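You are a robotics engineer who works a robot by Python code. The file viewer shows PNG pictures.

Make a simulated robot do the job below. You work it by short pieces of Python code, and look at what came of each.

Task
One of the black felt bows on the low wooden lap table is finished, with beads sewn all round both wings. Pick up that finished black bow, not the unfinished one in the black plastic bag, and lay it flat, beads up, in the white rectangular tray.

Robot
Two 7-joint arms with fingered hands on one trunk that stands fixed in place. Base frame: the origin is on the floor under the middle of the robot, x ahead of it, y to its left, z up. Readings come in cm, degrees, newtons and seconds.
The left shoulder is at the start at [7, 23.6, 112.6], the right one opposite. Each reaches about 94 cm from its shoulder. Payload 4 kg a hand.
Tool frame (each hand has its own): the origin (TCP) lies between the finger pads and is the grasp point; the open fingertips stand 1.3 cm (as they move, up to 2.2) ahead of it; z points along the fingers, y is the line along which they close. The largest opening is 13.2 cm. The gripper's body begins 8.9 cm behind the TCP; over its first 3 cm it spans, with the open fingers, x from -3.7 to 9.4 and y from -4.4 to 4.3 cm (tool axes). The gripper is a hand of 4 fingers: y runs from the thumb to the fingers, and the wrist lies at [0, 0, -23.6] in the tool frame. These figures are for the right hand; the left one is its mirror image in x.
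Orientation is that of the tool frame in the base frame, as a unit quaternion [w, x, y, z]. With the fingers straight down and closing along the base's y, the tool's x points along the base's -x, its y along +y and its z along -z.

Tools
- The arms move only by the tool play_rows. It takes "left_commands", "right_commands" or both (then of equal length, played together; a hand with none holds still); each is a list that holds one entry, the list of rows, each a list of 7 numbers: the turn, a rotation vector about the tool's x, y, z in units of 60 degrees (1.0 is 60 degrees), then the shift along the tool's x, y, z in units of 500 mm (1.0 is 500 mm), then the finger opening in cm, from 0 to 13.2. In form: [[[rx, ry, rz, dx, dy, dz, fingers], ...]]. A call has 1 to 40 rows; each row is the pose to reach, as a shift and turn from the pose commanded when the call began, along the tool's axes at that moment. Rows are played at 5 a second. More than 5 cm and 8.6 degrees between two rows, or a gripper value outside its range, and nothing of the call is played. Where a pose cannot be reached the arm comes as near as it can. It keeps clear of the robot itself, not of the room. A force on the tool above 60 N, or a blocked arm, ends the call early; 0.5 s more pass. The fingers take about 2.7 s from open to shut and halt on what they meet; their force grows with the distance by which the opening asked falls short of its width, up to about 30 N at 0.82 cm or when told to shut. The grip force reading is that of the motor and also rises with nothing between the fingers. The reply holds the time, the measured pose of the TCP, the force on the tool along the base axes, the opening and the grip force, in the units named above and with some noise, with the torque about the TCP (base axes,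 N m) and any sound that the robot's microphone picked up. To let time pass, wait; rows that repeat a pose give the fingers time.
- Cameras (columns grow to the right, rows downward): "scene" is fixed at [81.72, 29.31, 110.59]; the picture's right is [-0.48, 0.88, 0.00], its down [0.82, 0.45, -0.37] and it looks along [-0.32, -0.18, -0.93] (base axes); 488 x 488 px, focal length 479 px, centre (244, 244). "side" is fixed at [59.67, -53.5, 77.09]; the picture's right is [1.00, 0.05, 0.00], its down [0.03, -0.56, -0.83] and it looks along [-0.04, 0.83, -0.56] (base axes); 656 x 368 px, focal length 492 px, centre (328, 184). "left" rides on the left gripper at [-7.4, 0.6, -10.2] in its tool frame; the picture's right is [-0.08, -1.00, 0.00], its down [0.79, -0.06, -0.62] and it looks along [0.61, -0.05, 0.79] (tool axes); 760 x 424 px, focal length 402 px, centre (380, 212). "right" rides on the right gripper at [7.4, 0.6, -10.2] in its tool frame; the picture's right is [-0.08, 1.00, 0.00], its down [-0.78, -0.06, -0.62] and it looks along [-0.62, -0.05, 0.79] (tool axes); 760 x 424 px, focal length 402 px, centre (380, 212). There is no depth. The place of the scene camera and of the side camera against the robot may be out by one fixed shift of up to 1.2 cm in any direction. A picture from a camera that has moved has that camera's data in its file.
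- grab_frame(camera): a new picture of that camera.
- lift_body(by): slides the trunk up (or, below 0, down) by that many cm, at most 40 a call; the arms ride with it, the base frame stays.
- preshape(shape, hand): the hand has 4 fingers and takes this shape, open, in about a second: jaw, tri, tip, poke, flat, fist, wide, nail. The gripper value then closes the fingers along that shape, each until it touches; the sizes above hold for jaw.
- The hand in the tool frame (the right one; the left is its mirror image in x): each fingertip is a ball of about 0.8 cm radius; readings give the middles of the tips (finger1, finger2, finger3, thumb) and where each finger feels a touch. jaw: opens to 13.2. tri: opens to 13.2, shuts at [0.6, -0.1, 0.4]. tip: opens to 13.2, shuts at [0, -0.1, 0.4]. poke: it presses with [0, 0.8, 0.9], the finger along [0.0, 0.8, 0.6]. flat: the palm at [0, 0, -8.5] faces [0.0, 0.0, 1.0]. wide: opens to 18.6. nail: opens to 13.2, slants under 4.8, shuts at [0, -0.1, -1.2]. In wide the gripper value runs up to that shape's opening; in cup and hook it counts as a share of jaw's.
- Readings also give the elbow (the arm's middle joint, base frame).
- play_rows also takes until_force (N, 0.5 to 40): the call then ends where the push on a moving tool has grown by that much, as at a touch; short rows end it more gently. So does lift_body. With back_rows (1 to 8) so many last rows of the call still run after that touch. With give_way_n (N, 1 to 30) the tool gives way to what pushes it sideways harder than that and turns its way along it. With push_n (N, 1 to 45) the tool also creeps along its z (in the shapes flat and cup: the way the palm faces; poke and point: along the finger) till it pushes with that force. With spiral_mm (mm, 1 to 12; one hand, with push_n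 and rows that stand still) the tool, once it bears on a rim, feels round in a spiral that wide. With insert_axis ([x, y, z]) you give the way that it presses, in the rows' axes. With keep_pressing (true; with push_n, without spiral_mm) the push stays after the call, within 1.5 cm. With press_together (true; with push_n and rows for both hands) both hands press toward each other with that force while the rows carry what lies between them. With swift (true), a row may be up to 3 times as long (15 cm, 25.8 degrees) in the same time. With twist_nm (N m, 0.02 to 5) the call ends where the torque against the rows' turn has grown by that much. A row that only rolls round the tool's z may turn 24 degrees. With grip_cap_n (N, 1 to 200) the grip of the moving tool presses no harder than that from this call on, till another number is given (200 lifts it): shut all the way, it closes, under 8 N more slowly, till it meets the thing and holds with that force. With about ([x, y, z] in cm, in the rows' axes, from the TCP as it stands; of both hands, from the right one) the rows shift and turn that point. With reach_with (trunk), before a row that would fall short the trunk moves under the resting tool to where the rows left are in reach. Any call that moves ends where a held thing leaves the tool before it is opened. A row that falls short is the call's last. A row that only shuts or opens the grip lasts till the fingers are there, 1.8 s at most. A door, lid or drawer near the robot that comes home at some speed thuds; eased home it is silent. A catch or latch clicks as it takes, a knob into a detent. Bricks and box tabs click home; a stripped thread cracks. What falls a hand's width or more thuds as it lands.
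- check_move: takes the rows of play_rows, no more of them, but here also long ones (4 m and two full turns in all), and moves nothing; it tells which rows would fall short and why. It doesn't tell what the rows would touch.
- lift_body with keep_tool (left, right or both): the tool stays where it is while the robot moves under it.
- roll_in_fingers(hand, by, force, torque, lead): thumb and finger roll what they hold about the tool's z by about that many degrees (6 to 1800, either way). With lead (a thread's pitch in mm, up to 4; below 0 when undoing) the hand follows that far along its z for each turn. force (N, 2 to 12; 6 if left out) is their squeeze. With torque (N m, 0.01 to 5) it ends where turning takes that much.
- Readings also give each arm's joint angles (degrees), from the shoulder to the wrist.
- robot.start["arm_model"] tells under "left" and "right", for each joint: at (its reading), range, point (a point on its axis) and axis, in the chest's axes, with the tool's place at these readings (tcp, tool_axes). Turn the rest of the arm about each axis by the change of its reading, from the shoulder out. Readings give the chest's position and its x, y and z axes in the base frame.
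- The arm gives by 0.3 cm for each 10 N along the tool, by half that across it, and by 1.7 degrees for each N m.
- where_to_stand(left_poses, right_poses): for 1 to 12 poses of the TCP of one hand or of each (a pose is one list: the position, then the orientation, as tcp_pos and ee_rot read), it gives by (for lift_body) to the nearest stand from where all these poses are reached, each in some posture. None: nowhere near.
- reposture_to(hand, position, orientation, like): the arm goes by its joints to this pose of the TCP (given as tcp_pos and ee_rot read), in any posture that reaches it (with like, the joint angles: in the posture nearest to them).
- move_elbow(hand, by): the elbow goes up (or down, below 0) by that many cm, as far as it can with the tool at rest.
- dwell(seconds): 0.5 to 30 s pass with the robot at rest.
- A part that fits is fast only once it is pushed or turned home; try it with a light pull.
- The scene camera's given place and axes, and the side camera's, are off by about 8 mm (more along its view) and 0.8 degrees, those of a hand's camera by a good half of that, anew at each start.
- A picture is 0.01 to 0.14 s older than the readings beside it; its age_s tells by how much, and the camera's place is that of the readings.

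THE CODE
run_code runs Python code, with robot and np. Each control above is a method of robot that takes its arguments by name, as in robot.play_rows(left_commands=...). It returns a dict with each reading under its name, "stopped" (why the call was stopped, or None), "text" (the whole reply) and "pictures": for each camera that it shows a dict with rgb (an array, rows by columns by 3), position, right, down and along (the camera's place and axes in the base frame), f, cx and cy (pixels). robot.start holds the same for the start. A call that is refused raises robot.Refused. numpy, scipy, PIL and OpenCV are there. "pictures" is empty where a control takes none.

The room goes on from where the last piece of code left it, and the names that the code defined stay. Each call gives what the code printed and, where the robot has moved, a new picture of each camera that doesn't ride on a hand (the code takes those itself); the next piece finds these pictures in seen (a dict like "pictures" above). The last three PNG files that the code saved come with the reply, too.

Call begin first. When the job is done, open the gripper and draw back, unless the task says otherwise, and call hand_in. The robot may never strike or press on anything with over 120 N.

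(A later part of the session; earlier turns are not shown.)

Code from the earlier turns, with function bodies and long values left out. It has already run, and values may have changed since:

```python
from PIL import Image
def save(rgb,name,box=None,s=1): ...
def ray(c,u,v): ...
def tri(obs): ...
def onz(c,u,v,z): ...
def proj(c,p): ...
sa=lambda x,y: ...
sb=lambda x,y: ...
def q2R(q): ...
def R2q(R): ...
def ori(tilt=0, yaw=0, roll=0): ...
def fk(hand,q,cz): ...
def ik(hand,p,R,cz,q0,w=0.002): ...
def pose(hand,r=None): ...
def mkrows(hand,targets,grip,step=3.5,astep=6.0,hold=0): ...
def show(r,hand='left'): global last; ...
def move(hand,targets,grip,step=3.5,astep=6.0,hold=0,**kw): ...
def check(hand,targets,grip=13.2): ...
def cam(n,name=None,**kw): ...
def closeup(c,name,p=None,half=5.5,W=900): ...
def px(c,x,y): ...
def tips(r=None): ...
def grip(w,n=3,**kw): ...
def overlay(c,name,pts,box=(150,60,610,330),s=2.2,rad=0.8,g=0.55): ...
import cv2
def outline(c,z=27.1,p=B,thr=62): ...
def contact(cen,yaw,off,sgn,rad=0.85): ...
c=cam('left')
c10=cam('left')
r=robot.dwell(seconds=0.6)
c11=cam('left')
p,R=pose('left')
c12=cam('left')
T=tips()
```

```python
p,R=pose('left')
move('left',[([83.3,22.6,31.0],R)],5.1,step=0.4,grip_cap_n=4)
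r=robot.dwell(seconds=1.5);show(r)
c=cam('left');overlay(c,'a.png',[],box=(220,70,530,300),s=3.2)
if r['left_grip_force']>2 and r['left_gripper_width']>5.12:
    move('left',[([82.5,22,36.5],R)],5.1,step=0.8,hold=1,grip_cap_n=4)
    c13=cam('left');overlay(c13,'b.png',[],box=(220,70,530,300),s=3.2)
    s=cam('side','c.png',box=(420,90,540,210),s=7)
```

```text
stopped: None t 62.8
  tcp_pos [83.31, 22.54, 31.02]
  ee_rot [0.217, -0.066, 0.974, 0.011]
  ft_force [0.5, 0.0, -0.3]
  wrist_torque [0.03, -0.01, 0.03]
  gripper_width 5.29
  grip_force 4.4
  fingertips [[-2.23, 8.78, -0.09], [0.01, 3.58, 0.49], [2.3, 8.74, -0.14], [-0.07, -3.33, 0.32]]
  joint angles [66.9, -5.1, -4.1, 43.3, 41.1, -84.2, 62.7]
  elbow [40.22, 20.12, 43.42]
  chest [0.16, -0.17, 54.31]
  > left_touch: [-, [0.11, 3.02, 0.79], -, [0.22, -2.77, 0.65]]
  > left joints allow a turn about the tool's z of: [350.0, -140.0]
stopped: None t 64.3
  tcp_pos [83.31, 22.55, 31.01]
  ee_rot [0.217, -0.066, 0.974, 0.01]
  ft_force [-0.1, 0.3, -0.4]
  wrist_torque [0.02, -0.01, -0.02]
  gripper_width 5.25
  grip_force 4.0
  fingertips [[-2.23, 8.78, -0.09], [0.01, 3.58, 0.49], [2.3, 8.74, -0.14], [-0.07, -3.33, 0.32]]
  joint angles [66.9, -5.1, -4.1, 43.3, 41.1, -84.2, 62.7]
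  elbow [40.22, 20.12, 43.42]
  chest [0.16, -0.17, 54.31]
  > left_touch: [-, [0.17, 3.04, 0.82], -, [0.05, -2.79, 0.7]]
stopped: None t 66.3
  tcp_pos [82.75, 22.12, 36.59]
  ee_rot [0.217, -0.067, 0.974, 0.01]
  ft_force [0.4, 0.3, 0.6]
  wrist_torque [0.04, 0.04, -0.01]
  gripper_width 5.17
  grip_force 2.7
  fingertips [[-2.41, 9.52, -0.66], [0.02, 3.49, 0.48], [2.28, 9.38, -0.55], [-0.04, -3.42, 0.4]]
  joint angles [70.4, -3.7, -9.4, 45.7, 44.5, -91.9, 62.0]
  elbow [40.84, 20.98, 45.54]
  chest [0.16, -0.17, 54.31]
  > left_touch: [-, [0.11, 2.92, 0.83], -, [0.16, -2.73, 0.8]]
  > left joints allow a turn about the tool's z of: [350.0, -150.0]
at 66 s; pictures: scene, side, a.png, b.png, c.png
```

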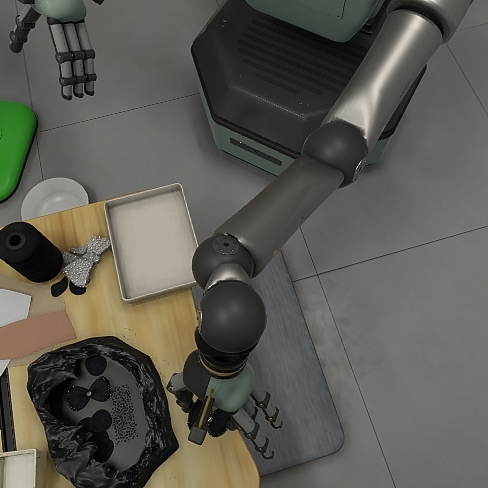

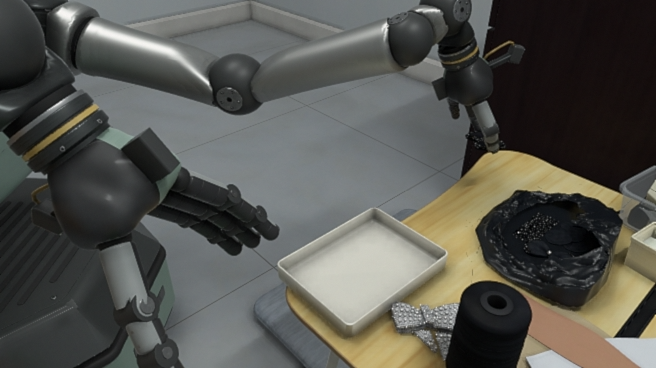

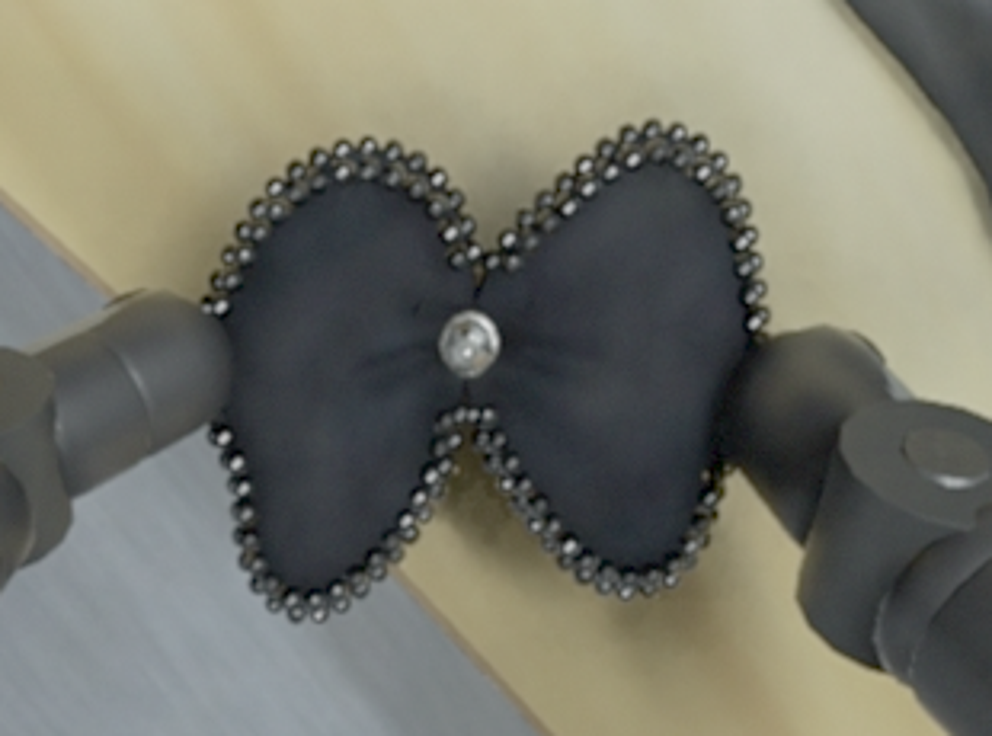

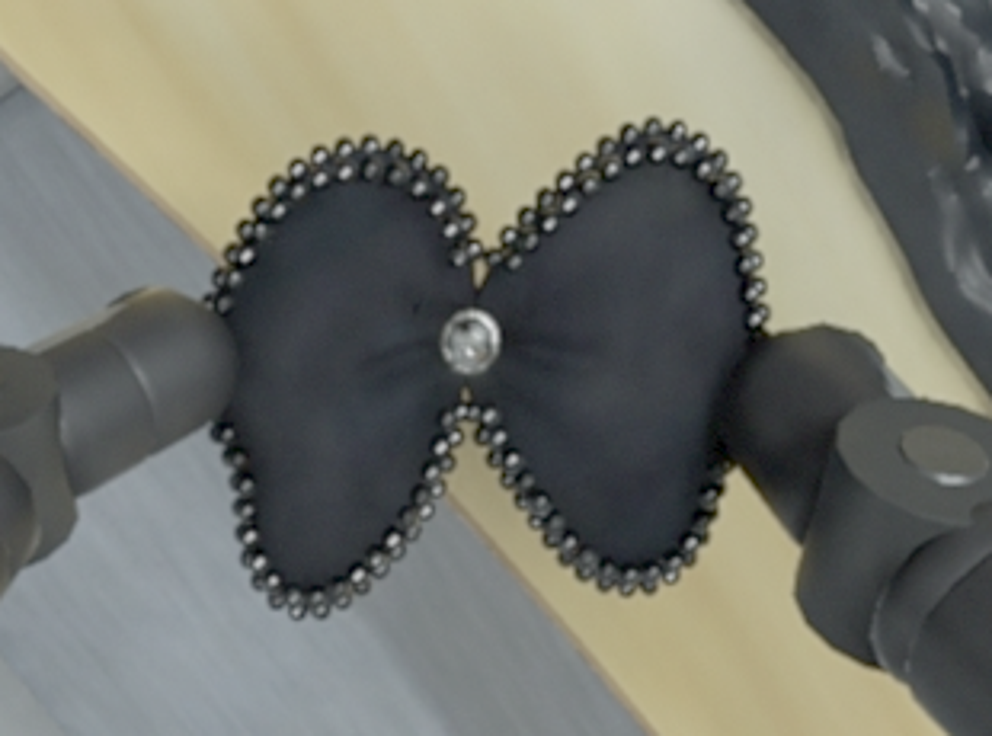

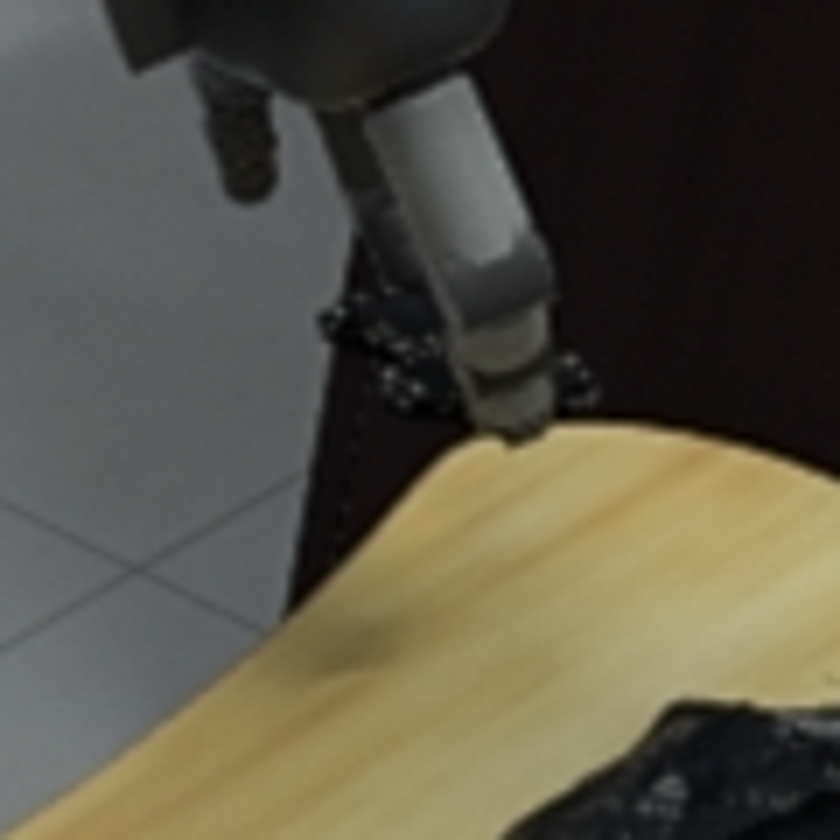

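```python
TT=[([78,14.5,36.5],ori(25,-8))]
a=check('left',TT,5.1)
assert 'every row' in a['text']
r=move('left',TT,5.1,step=1.5,astep=3,grip_cap_n=4)
assert r['stopped'] is None and r['left_grip_force']>0.5
r=robot.lift_body(by=13,keep_tool='left');show(r)
TT=[([69,5,36.5],ori(25,-25)),([61,-3.2,35.5],ori(25,-38))]
a=check('left',TT,5.1)
c=cam('left');overlay(c,'a.png',[],box=(0,0,760,424),s=1.3)
if 'every row' in a['text'] and r['stopped'] is None:
    r=move('left',TT,5.1,step=1.5,astep=3,hold=1,grip_cap_n=4)
    c14=cam('left');overlay(c14,'b.png',[],box=(0,0,760,424),s=1.3)
    s=cam('side','c.png',box=(250,100,470,350),s=3.5)
    print(tips())
```

```text
every row is in reach
left fingertips at the last pose, as now bent (base frame): [[80.9, 23.6, 37.9], [78.5, 17.9, 36.0], [76.8, 24.1, 36.0], [77.5, 11.1, 36.0]]
stopped: None t 68.0
  tcp_pos [77.82, 14.53, 36.59]
  ee_rot [0.216, 0.068, 0.974, -0.015]
  ft_force [0.6, -0.8, -0.1]
  wrist_torque [0.01, 0.0, 0.0]
  gripper_width 5.18
  grip_force 1.8
  fingertips [[-2.36, 10.04, -1.06], [-0.06, 3.59, 0.61], [2.23, 9.89, -0.9], [-0.04, -3.42, 0.4]]
  joint angles [61.6, -4.2, -16.8, 64.4, 46.0, -103.9, 53.7]
  elbow [38.92, 19.92, 40.99]
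  chest [0.15, -0.17, 54.31]
  > left_touch: [-, [0.13, 3.0, 0.9], -, [0.07, -2.71, 0.79]]
  > left joints allow a turn about the tool's z of: [330.0, -150.0]
stopped: None t 70.6
  tcp_pos [77.78, 14.42, 36.46]
  ee_rot [0.217, 0.07, 0.974, -0.014]
  ft_force [0.1, 0.0, -0.1]
  wrist_torque [-0.01, -0.03, 0.01]
  gripper_width 4.95
  grip_force 0.1
  fingertips [[-2.32, 9.77, -0.78], [-0.05, 3.43, 0.51], [2.33, 10.13, -1.06], [-0.03, -3.24, 0.35]]
  joint angles [49.8, -9.4, -8.0, 62.9, 44.4, -87.3, 49.5]
  elbow [35.28, 17.35, 47.76]
  chest [0.21, 0.05, 67.27]
every row is in reach
left fingertips at the last pose, as now bent (base frame): [[68.5, 3.5, 37.3], [63.3, -0.6, 35.1], [65.2, 6.4, 35.6], [59.2, -5.9, 35.2]]
stopped: stopped in row 1 (left hand): the held thing left the tool; the commanded pose is now the measured one t 71.9
  tcp_pos [77.8, 14.4, 36.49]
  ee_rot [0.217, 0.069, 0.974, -0.014]
  ft_force [-0.1, -0.8, 0.2]
  wrist_torque [-0.04, 0.0, -0.01]
  gripper_width 5.06
  grip_force 0.0
  fingertips [[-2.33, 9.77, -0.76], [-0.01, 3.36, 0.55], [2.38, 10.26, -1.18], [0.02, -3.49, 0.45]]
  joint angles [49.9, -9.4, -8.1, 62.7, 44.5, -87.3, 49.5]
  elbow [35.04, 17.52, 47.47]
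  chest [0.21, 0.05, 67.27]
  > left joints allow a turn about the tool's z of: [360.0, -100.0]
  > stopped in row 1 (left hand): the held thing left the tool; the commanded pose is now the measured one
[[80.94 23.82 38.19]
 [78.51 17.69 36.01]
 [76.61 24.93 36.58]
 [77.48 10.92 36.06]]
at 72 s; pictures: scene, side, a.png, b.png, c.png
```

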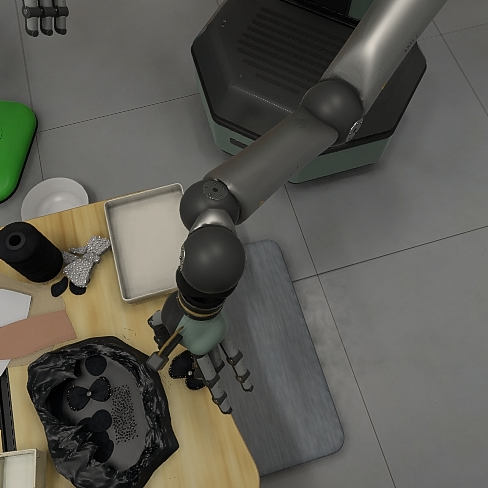

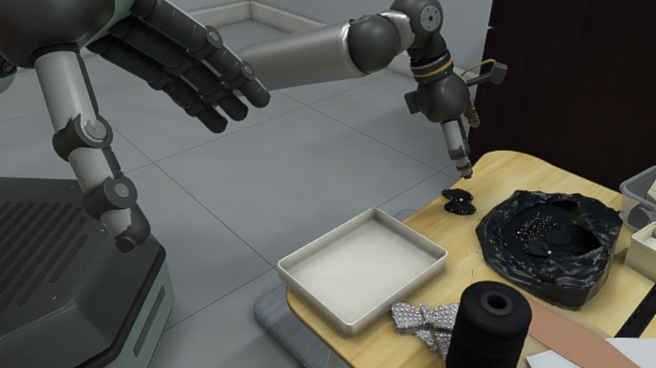

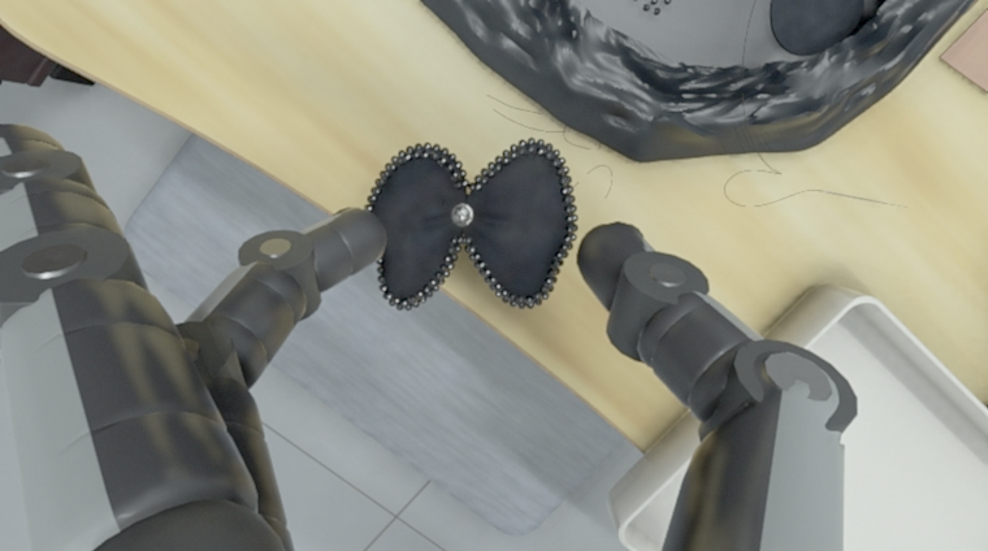

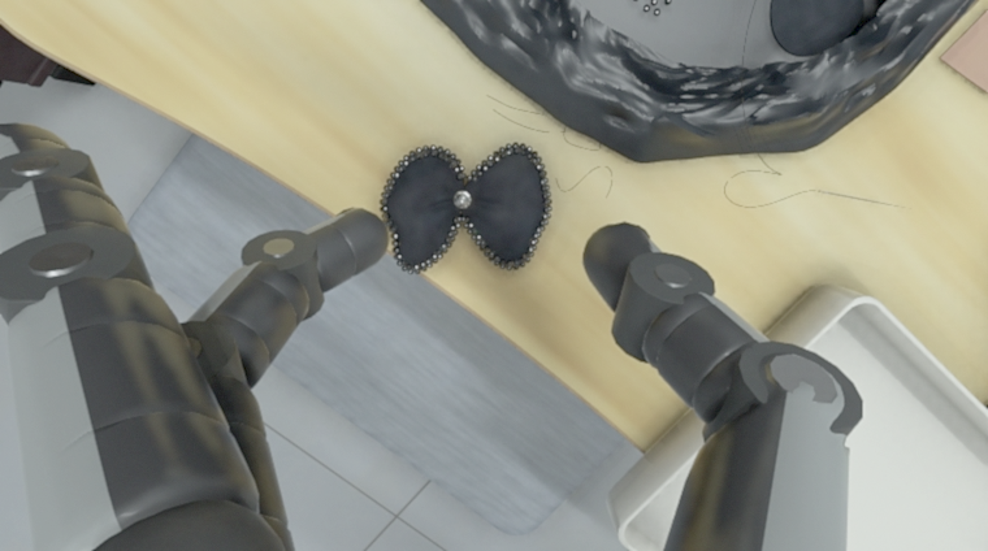

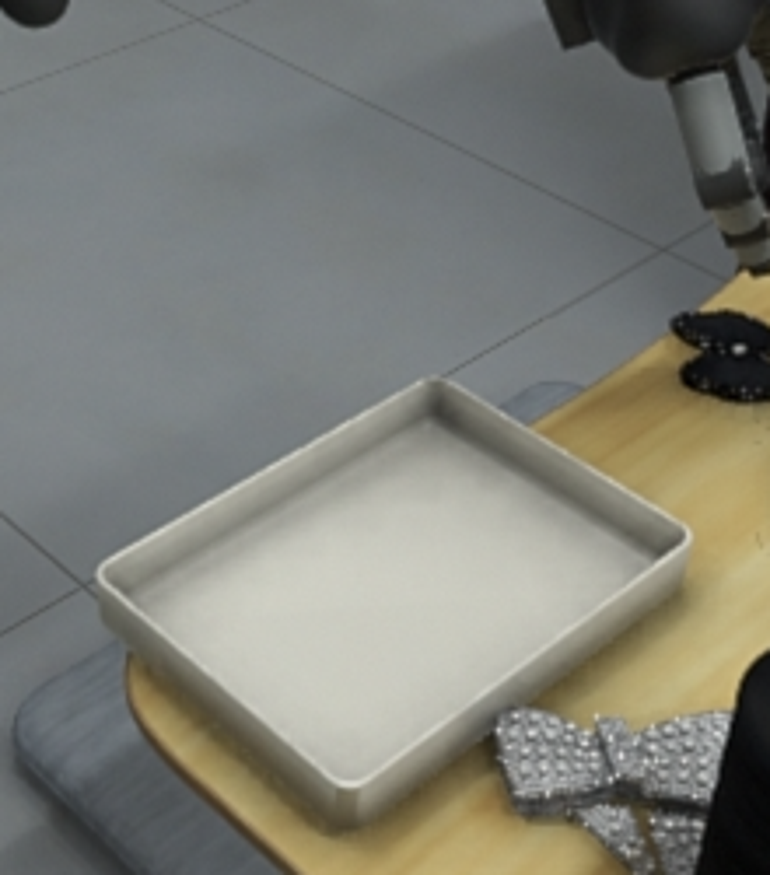

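```python
move('left',[([76.5,14.5,33.5],ori(17,-6))],9.0,step=1.0,astep=3,hold=4)
c15=cam('left');T=tips();print(T)
overlay(c15,'a.png',[T[1],T[3]],box=(150,40,610,330))
B2=onz(c14,462/1.3,199/1.3,27.39);print(B2)
im,pts,cen,tp=outline(c15,p=B2,thr=52);print(cen)
im=cv2.resize(im,None,fx=2,fy=2,interpolation=cv2.INTER_CUBIC)
for q in pts: cv2.circle(im,tp(q),1,(0,255,0),-1)
cv2.circle(im,tp(cen),5,(255,0,0),-1)
for yaw in [-14,-11,-8,-5,-2,1]:
    a=contact(cen,yaw,0,1);b=contact(cen,yaw,0,-1)
    print(yaw,'width %.2f mid %.2f  normals %.0f %.0f'%(a[1]+b[1]-1.7,(a[1]-b[1])/2,a[2],b[2]),a[0],b[0])
Image.fromarray(im).save('b.png')
```

```text
stopped: None t 73.6
  tcp_pos [76.56, 14.66, 33.46]
  ee_rot [0.148, 0.051, 0.988, -0.005]
  ft_force [0.3, 0.1, -0.1]
  wrist_torque [0.0, 0.0, 0.0]
  gripper_width 8.92
  grip_force 0.1
  fingertips [[-2.27, 10.17, -1.17], [0.1, 5.31, 0.68], [2.38, 10.26, -1.18], [-0.01, -5.35, 0.4]]
  joint angles [52.8, -8.9, -10.0, 54.0, 45.1, -90.3, 52.5]
  elbow [36.15, 17.55, 49.14]
  chest [0.21, 0.05, 67.27]
  > left joints allow a turn about the tool's z of: [360.0, -160.0]
[[79.42 24.58 35.3 ]
 [77.21 19.94 32.81]
 [75.   25.13 33.94]
 [76.14  9.33 33.05]]
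[78.56 15.5  27.39]
[78.04 15.33]
-14 width 6.84 mid 0.06  normals 7 -4 [79.09 19.53] [77.03 11.25]
-11 width 6.91 mid 0.05  normals 10 -15 [78.88 19.61] [77.23 11.16]
-8 width 6.96 mid 0.04  normals 2 -7 [78.65 19.66] [77.45 11.08]
-5 width 6.97 mid 0.02  normals -3 -2 [78.42 19.68] [77.67 11.04]
-2 width 6.95 mid 0.02  normals -8 2 [78.2  19.68] [77.89 11.03]
1 width 6.90 mid 0.02  normals -7 3 [77.97 19.65] [78.12 11.05]
at 74 s; pictures: scene, side, a.png, b.png
```

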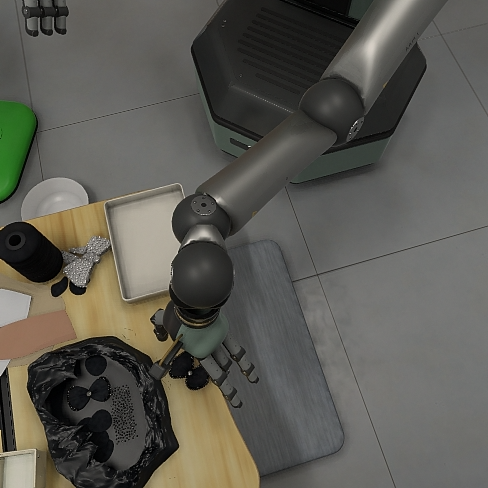

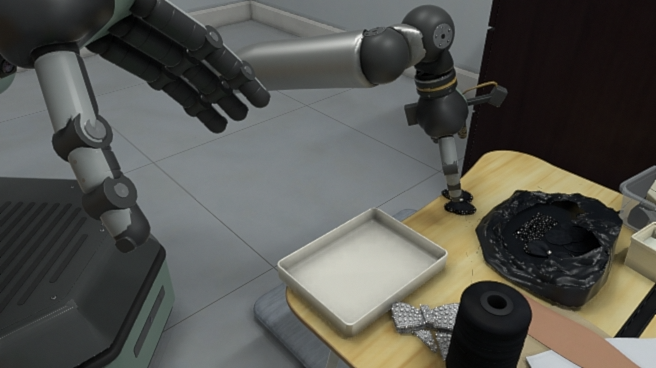

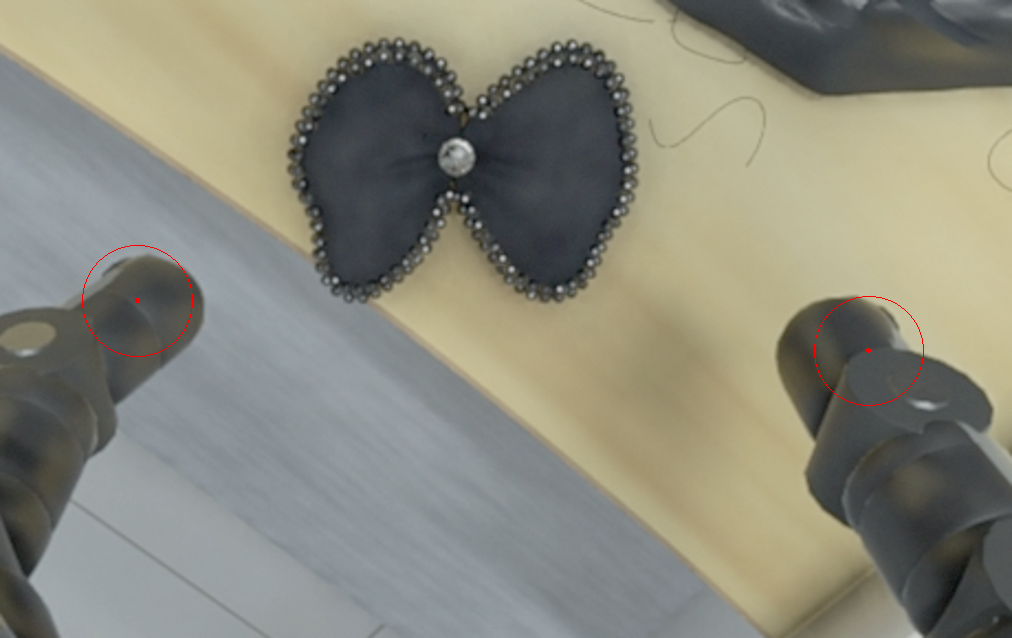

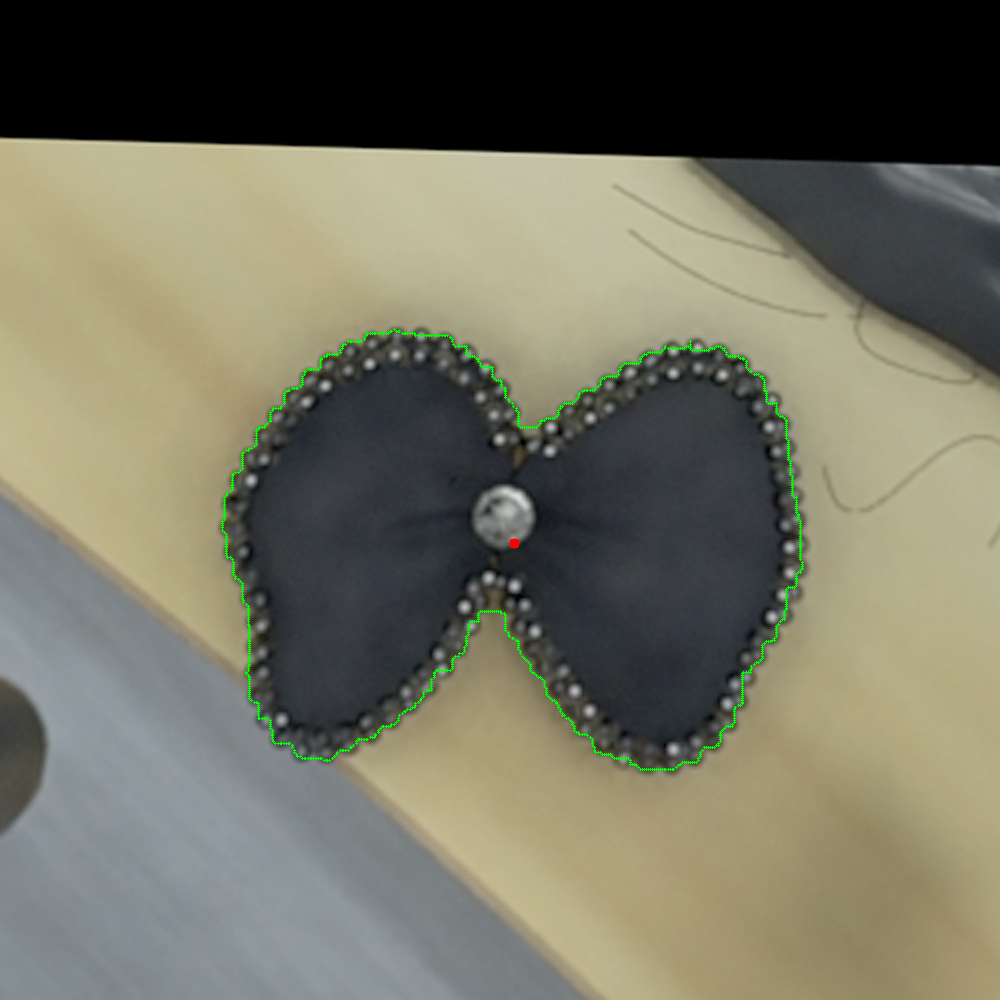

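```python
print('bag',[onz(c15,150+x/2.2,40+y/2.2,26.5) for x,y in [(818,93),(680,8),(1000,85)]])
G=np.array([77.9,15.05,28.3])
check('left',[(G,ori(16,-5)),([76,13,33],ori(16,-5)),([61.4,-5.4,33],ori(16,-18)),([61.4,-5.4,28.5],ori(16,-18))],5.3)
move('left',[([77.9,15.05,33],ori(16,-5)),([77.9,15.05,29.4],ori(16,-5))],8.4,step=0.8,hold=2,until_force=4)
c16=cam('left');T=tips();print(T)
overlay(c16,'a.png',[T[1],T[3]],box=(150,40,610,330))
im,pts,cen,tp=outline(c16,p=B2,thr=52);print(cen)
```

```text
bag [array([79.34,  8.11, 26.5 ]), array([81.02, 10.98, 26.5 ]), array([79.38,  4.42, 26.5 ])]
every row is in reach
left fingertips at the last pose, as now bent (base frame): [[66.3, 3.7, 30.4], [63.1, -0.5, 28.0], [62.1, 5.1, 29.1], [59.8, -10.6, 28.3]]
stopped: None t 76.2
  tcp_pos [77.77, 14.91, 29.36]
  ee_rot [0.139, 0.043, 0.989, -0.009]
  ft_force [-0.4, -0.6, 0.0]
  wrist_torque [0.02, 0.0, 0.01]
  gripper_width 8.49
  grip_force 0.1
  fingertips [[-2.26, 10.28, -1.34], [-0.03, 5.02, 0.55], [2.34, 10.14, -1.15], [0.01, -5.22, 0.39]]
  joint angles [54.7, -11.1, -2.4, 44.1, 39.6, -81.3, 54.9]
  elbow [36.38, 16.63, 50.29]
  chest [0.21, 0.05, 67.27]
  > left joints allow a turn about the tool's z of: [340.0, -160.0]
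[[80.47 25.   31.21]
 [78.39 19.89 28.81]
 [76.1  25.24 29.76]
 [77.41  9.7  29.01]]
[78.19 15.31]
at 76 s; pictures: scene, side, a.png
```

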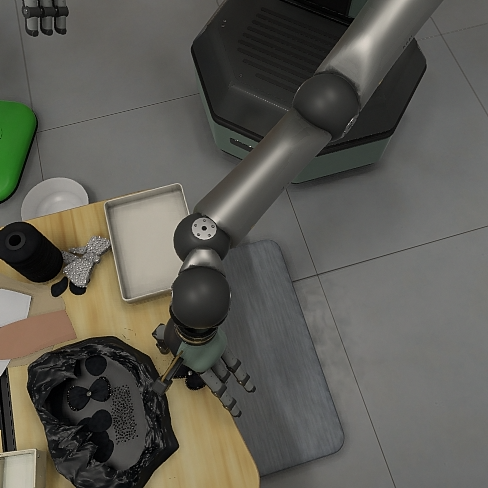

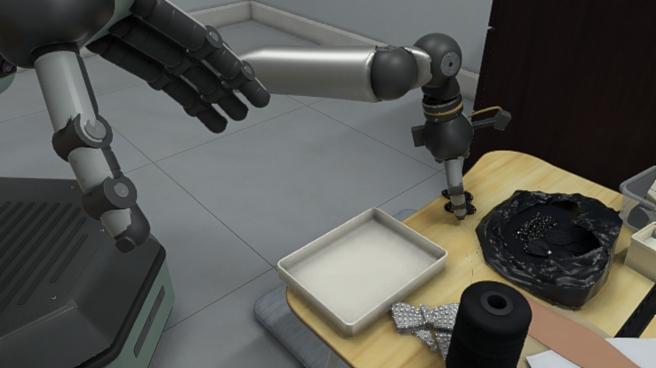

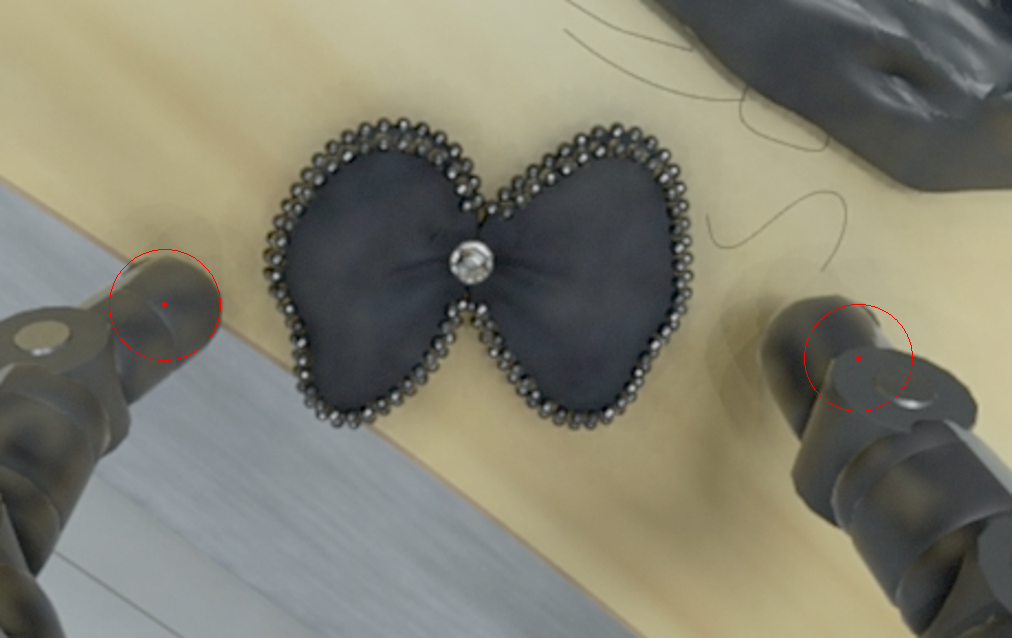

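```python
move('left',[([78.1,15.15,29.0],ori(16,-5))],8.4,step=0.3,hold=1,until_force=4)
move('left',[([78.1,15.15,27.8],ori(16,-5))],8.4,step=0.12,until_force=3)
r=robot.play_rows(left_commands=[[[0,0,0,0,0,0,7.4]]*4],push_n=3,grip_cap_n=4);show(r)
c17=cam('left');T=tips();print(T)
overlay(c17,'a.png',[T[1],T[3]],box=(150,40,610,330))
```

```text
stopped: None t 77.0
  tcp_pos [78.27, 15.12, 28.98]
  ee_rot [0.138, 0.043, 0.989, -0.008]
  ft_force [0.8, 0.0, 0.0]
  wrist_torque [0.02, 0.0, 0.02]
  gripper_width 8.49
  grip_force 0.1
  fingertips [[-2.26, 10.28, -1.34], [-0.03, 5.02, 0.55], [2.34, 10.14, -1.15], [0.01, -5.22, 0.39]]
  joint angles [55.9, -11.1, -0.8, 41.5, 37.9, -79.6, 55.7]
  elbow [37.0, 16.66, 51.06]
  chest [0.21, 0.05, 67.27]
  > left joints allow a turn about the tool's z of: [340.0, -150.0]
stopped: stopped in row 8 (left hand): the force on the tool changed by as much as was asked; the commanded pose now lies on the row's line, as far along as the tool got t 79.2
  tcp_pos [78.07, 15.27, 28.46]
  ee_rot [0.142, 0.043, 0.989, -0.004]
  ft_force [0.3, 0.0, 1.3]
  wrist_torque [0.03, -0.01, 0.02]
  gripper_width 8.49
  grip_force 0.0
  fingertips [[-2.26, 10.28, -1.34], [0.06, 4.97, 0.51], [2.34, 10.14, -1.15], [0.01, -5.22, 0.39]]
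  joint angles [55.1, -11.2, -1.0, 42.1, 38.1, -78.9, 55.5]
  elbow [36.73, 16.64, 50.67]
  chest [0.2, 0.05, 67.27]
  > left_touch: [-, [0.53, 5.3, 1.42], -, -]
  > left joints allow a turn about the tool's z of: [340.0, -150.0]
  > stopped in row 8 (left hand): the force on the tool changed by as much as was asked; the commanded pose now lies on the row's line, as far along as the tool got
stopped: stopped in row 4 (left hand): the held thing left the tool; the commanded pose is now the measured one t 81.7
  tcp_pos [78.1, 15.19, 28.52]
  ee_rot [0.141, 0.044, 0.989, -0.006]
  ft_force [0.0, -0.7, 0.6]
  wrist_torque [0.01, -0.02, 0.02]
  gripper_width 7.5
  grip_force 0.0
  fingertips [[-2.35, 10.28, -1.23], [0.0, 4.58, 0.49], [2.34, 10.14, -1.15], [0.03, -4.78, 0.4]]
  joint angles [55.2, -11.3, -1.0, 41.9, 38.1, -78.8, 55.5]
  elbow [36.54, 16.93, 50.32]
  chest [0.2, 0.05, 67.27]
  > left_touch: [-, [0.55, 4.82, 1.34], -, -]
  > left joints allow a turn about the tool's z of: [340.0, -150.0]
  > stopped in row 4 (left hand): the held thing left the tool; the commanded pose is now the measured one
[[80.92 25.26 30.36]
 [78.64 19.74 28.05]
 [76.44 25.52 28.98]
 [77.76 10.42 28.12]]
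at 82 s; pictures: scene, side, a.png
```

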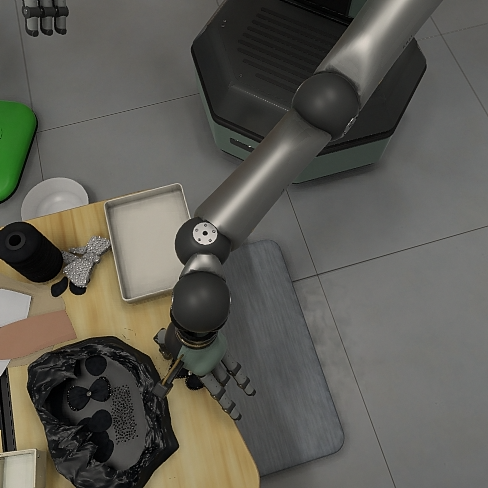

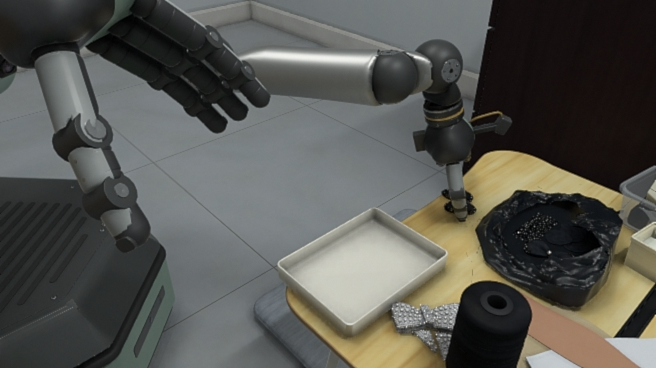

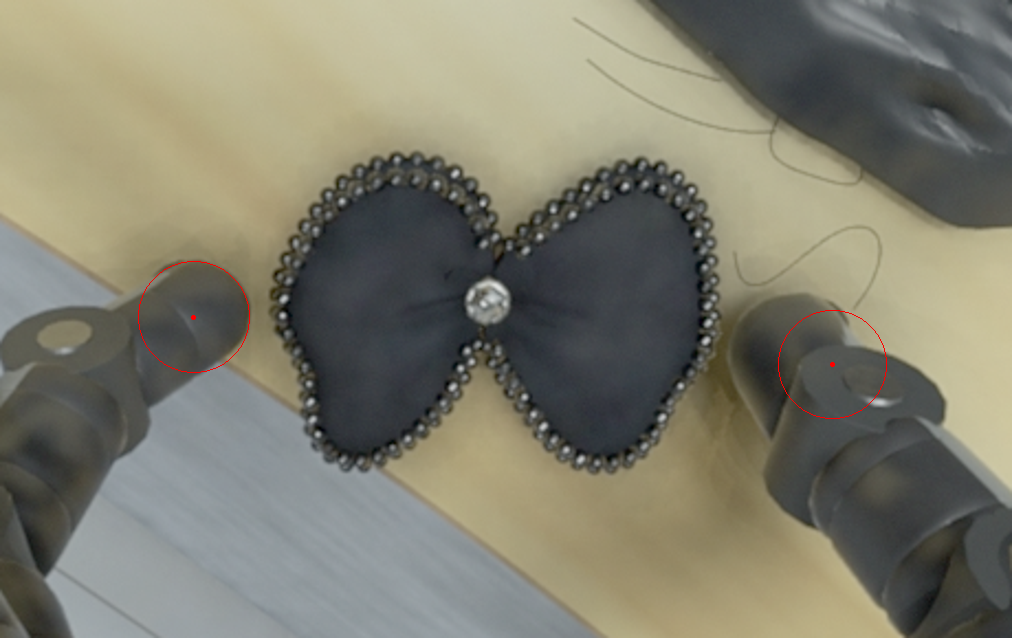

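```python
r=robot.play_rows(left_commands=[[[0,0,0,0,0,0,6.6]]*2],grip_cap_n=4);show(r)
r=robot.play_rows(left_commands=[[[0,0,0,0,0,0,6.6]]*6],push_n=4,grip_cap_n=4);show(r);print(tips())
r=robot.play_rows(left_commands=[[[0,0,0,0,0,0,5.4]]*4],push_n=4,grip_cap_n=4);show(r);print(tips())
c18=cam('left')
overlay(c18,'a.png',[],box=(220,70,530,300),s=3.2)
```

```text
stopped: None t 83.0
  tcp_pos [78.19, 15.17, 28.43]
  ee_rot [0.142, 0.044, 0.989, -0.006]
  ft_force [0.3, -0.6, 0.3]
  wrist_torque [0.01, 0.0, -0.02]
  gripper_width 6.55
  grip_force 0.0
  fingertips [[-2.26, 10.17, -1.22], [-0.04, 4.1, 0.55], [2.25, 9.81, -0.85], [0.04, -4.23, 0.4]]
  joint angles [55.1, -11.3, -1.0, 42.0, 38.1, -78.8, 55.5]
  elbow [36.8, 16.55, 50.63]
  chest [0.21, 0.05, 67.27]
  > left joints allow a turn about the tool's z of: [340.0, -150.0]
stopped: None t 84.5
  tcp_pos [78.25, 15.06, 28.53]
  ee_rot [0.141, 0.042, 0.989, -0.003]
  ft_force [-1.0, -0.5, 3.9]
  wrist_torque [0.14, 0.0, 0.08]
  gripper_width 6.58
  grip_force 0.0
  fingertips [[-2.26, 10.17, -1.22], [-0.04, 4.1, 0.55], [2.33, 9.94, -0.93], [0.04, -4.23, 0.4]]
  joint angles [55.4, -11.4, -1.0, 41.4, 38.0, -78.4, 55.8]
  elbow [36.85, 16.86, 50.78]
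  chest [0.17, 0.04, 67.27]
  > left_touch: [-, [0.41, 4.23, 1.56], -, [0.58, -4.79, 1.4]]
  > left joints allow a turn about the tool's z of: [340.0, -150.0]
[[80.93 25.03 30.39]
 [78.79 19.13 28.04]
 [76.6  25.17 28.83]
 [77.97 10.84 28.11]]
stopped: None t 85.8
  tcp_pos [78.29, 15.08, 28.52]
  ee_rot [0.143, 0.044, 0.989, -0.005]
  ft_force [-0.1, 0.6, 3.7]
  wrist_torque [-0.05, 0.02, -0.01]
  gripper_width 5.89
  grip_force 4.1
  fingertips [[-2.29, 9.3, -0.4], [0.01, 3.77, 0.49], [2.26, 9.18, -0.41], [0.04, -3.83, 0.3]]
  joint angles [55.3, -11.4, -0.7, 41.6, 37.8, -78.4, 55.7]
  elbow [36.69, 17.08, 50.59]
  chest [0.19, 0.04, 67.27]
  > left_touch: [-, [0.22, 3.43, 1.01], -, [0.33, -3.86, 1.22]]
  > left joints allow a turn about the tool's z of: [340.0, -150.0]
[[81.19 24.16 29.58]
 [78.75 18.83 28.06]
 [76.83 24.43 28.3 ]
 [78.   11.26 28.21]]
at 86 s; pictures: scene, side, a.png
```

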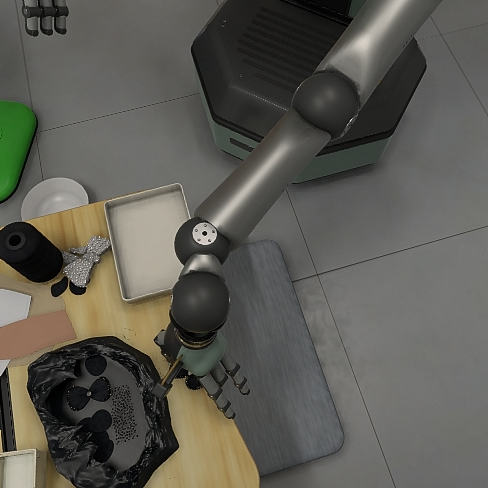

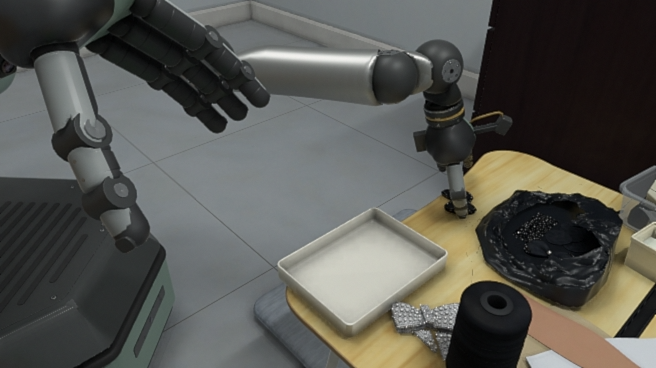

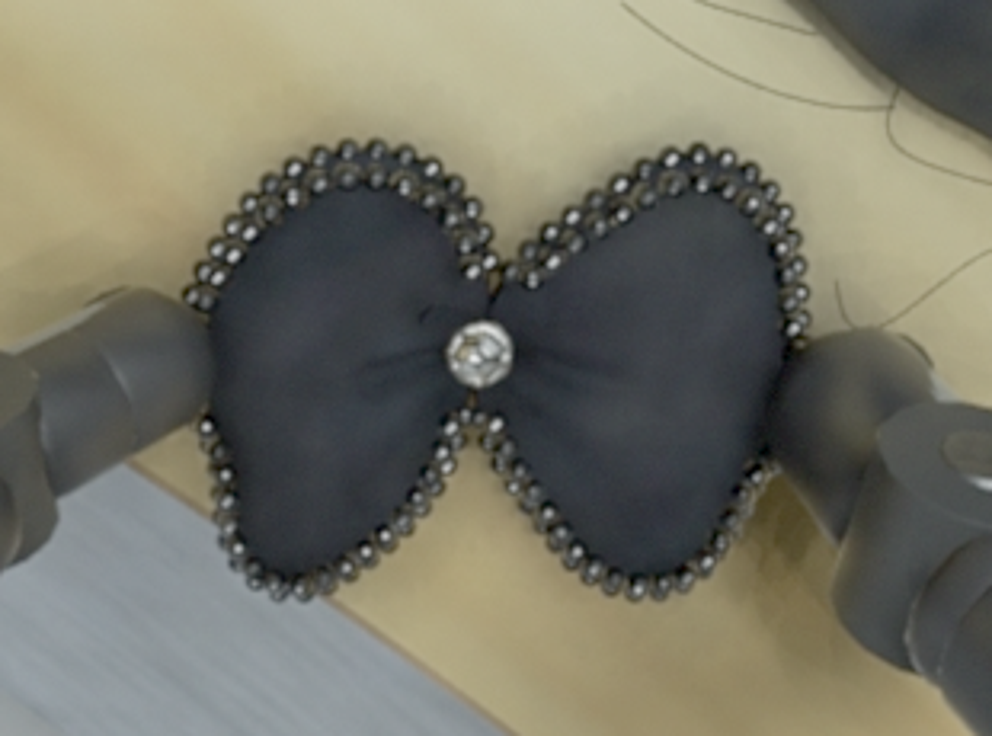

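```python
def brief(r):
    print(r['time'],r['stopped'],r['left_tcp_pos'],'w',r['left_gripper_width'],'F',r['left_grip_force'],r['left_ft_force'],r.get('left_touch'),r['left_fingertips'][1],r['left_fingertips'][3])
r=move('left',[([78.2,15.1,29.3],ori(16,-5)),([76,11.5,29.3],ori(16,-8))],5.4,step=0.7,grip_cap_n=4)
c=cam('left');overlay(c,'a.png',[],box=(220,70,530,300),s=3.2)
for i in range(5):
    r=robot.dwell(seconds=1.0);last=r;brief(r)
c=cam('left');overlay(c,'b.png',[],box=(220,70,530,300),s=3.2)
s=cam('side','c.png',box=(400,160,500,240),s=9)
```

```text
stopped: None t 88.0
  tcp_pos [75.95, 11.54, 29.0]
  ee_rot [0.139, 0.067, 0.988, -0.011]
  ft_force [-0.5, 0.2, -0.9]
  wrist_torque [0.01, 0.0, -0.01]
  gripper_width 5.59
  grip_force 3.6
  fingertips [[-2.23, 8.95, -0.06], [-0.01, 3.68, 0.48], [2.32, 8.56, -0.17], [0.05, -3.68, 0.35]]
  joint angles [51.1, -12.9, -6.8, 49.5, 43.0, -83.8, 52.7]
  elbow [35.18, 15.18, 48.41]
  chest [0.2, 0.04, 67.27]
  > left_touch: [-, [0.17, 3.03, 0.77], -, [-0.04, -2.93, 0.76]]
  > left joints allow a turn about the tool's z of: [360.0, -90.0]
89.0 None [75.96, 11.56, 28.98] w 5.57 F 3.8 [-0.2, -0.3, 0.3] [None, [0.11, 3.0, 0.79], None, [0.02, -3.05, 0.82]] [0.03, 3.52, 0.52] [0.05, -3.68, 0.35]
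90.0 None [75.95, 11.57, 28.97] w 5.38 F 1.3 [-0.3, 0.2, 1.0] [None, [0.08, 2.99, 1.01], None, [0.01, -2.92, 0.82]] [0.03, 3.52, 0.52] [0.0, -3.61, 0.44]
91.0 None [75.95, 11.56, 28.97] w 5.38 F 0.6 [-0.9, 0.3, -0.2] [None, [0.14, 3.01, 0.9], None, [0.03, -3.0, 0.85]] [0.01, 3.57, 0.52] [0.03, -3.71, 0.4]
92.0 None [75.95, 11.56, 28.97] w 5.37 F 0.9 [-0.9, -0.1, -0.7] [None, [0.12, 3.0, 0.86], None, [0.07, -2.98, 0.85]] [0.01, 3.57, 0.52] [0.03, -3.71, 0.4]
93.0 None [75.95, 11.56, 28.97] w 5.37 F 0.5 [0.2, -0.3, -0.2] [None, [0.09, 3.0, 0.91], None, [0.0, -3.06, 0.92]] [0.01, 3.57, 0.52] [0.03, -3.71, 0.4]
at 93 s; pictures: scene, side, a.png, b.png, c.png
```

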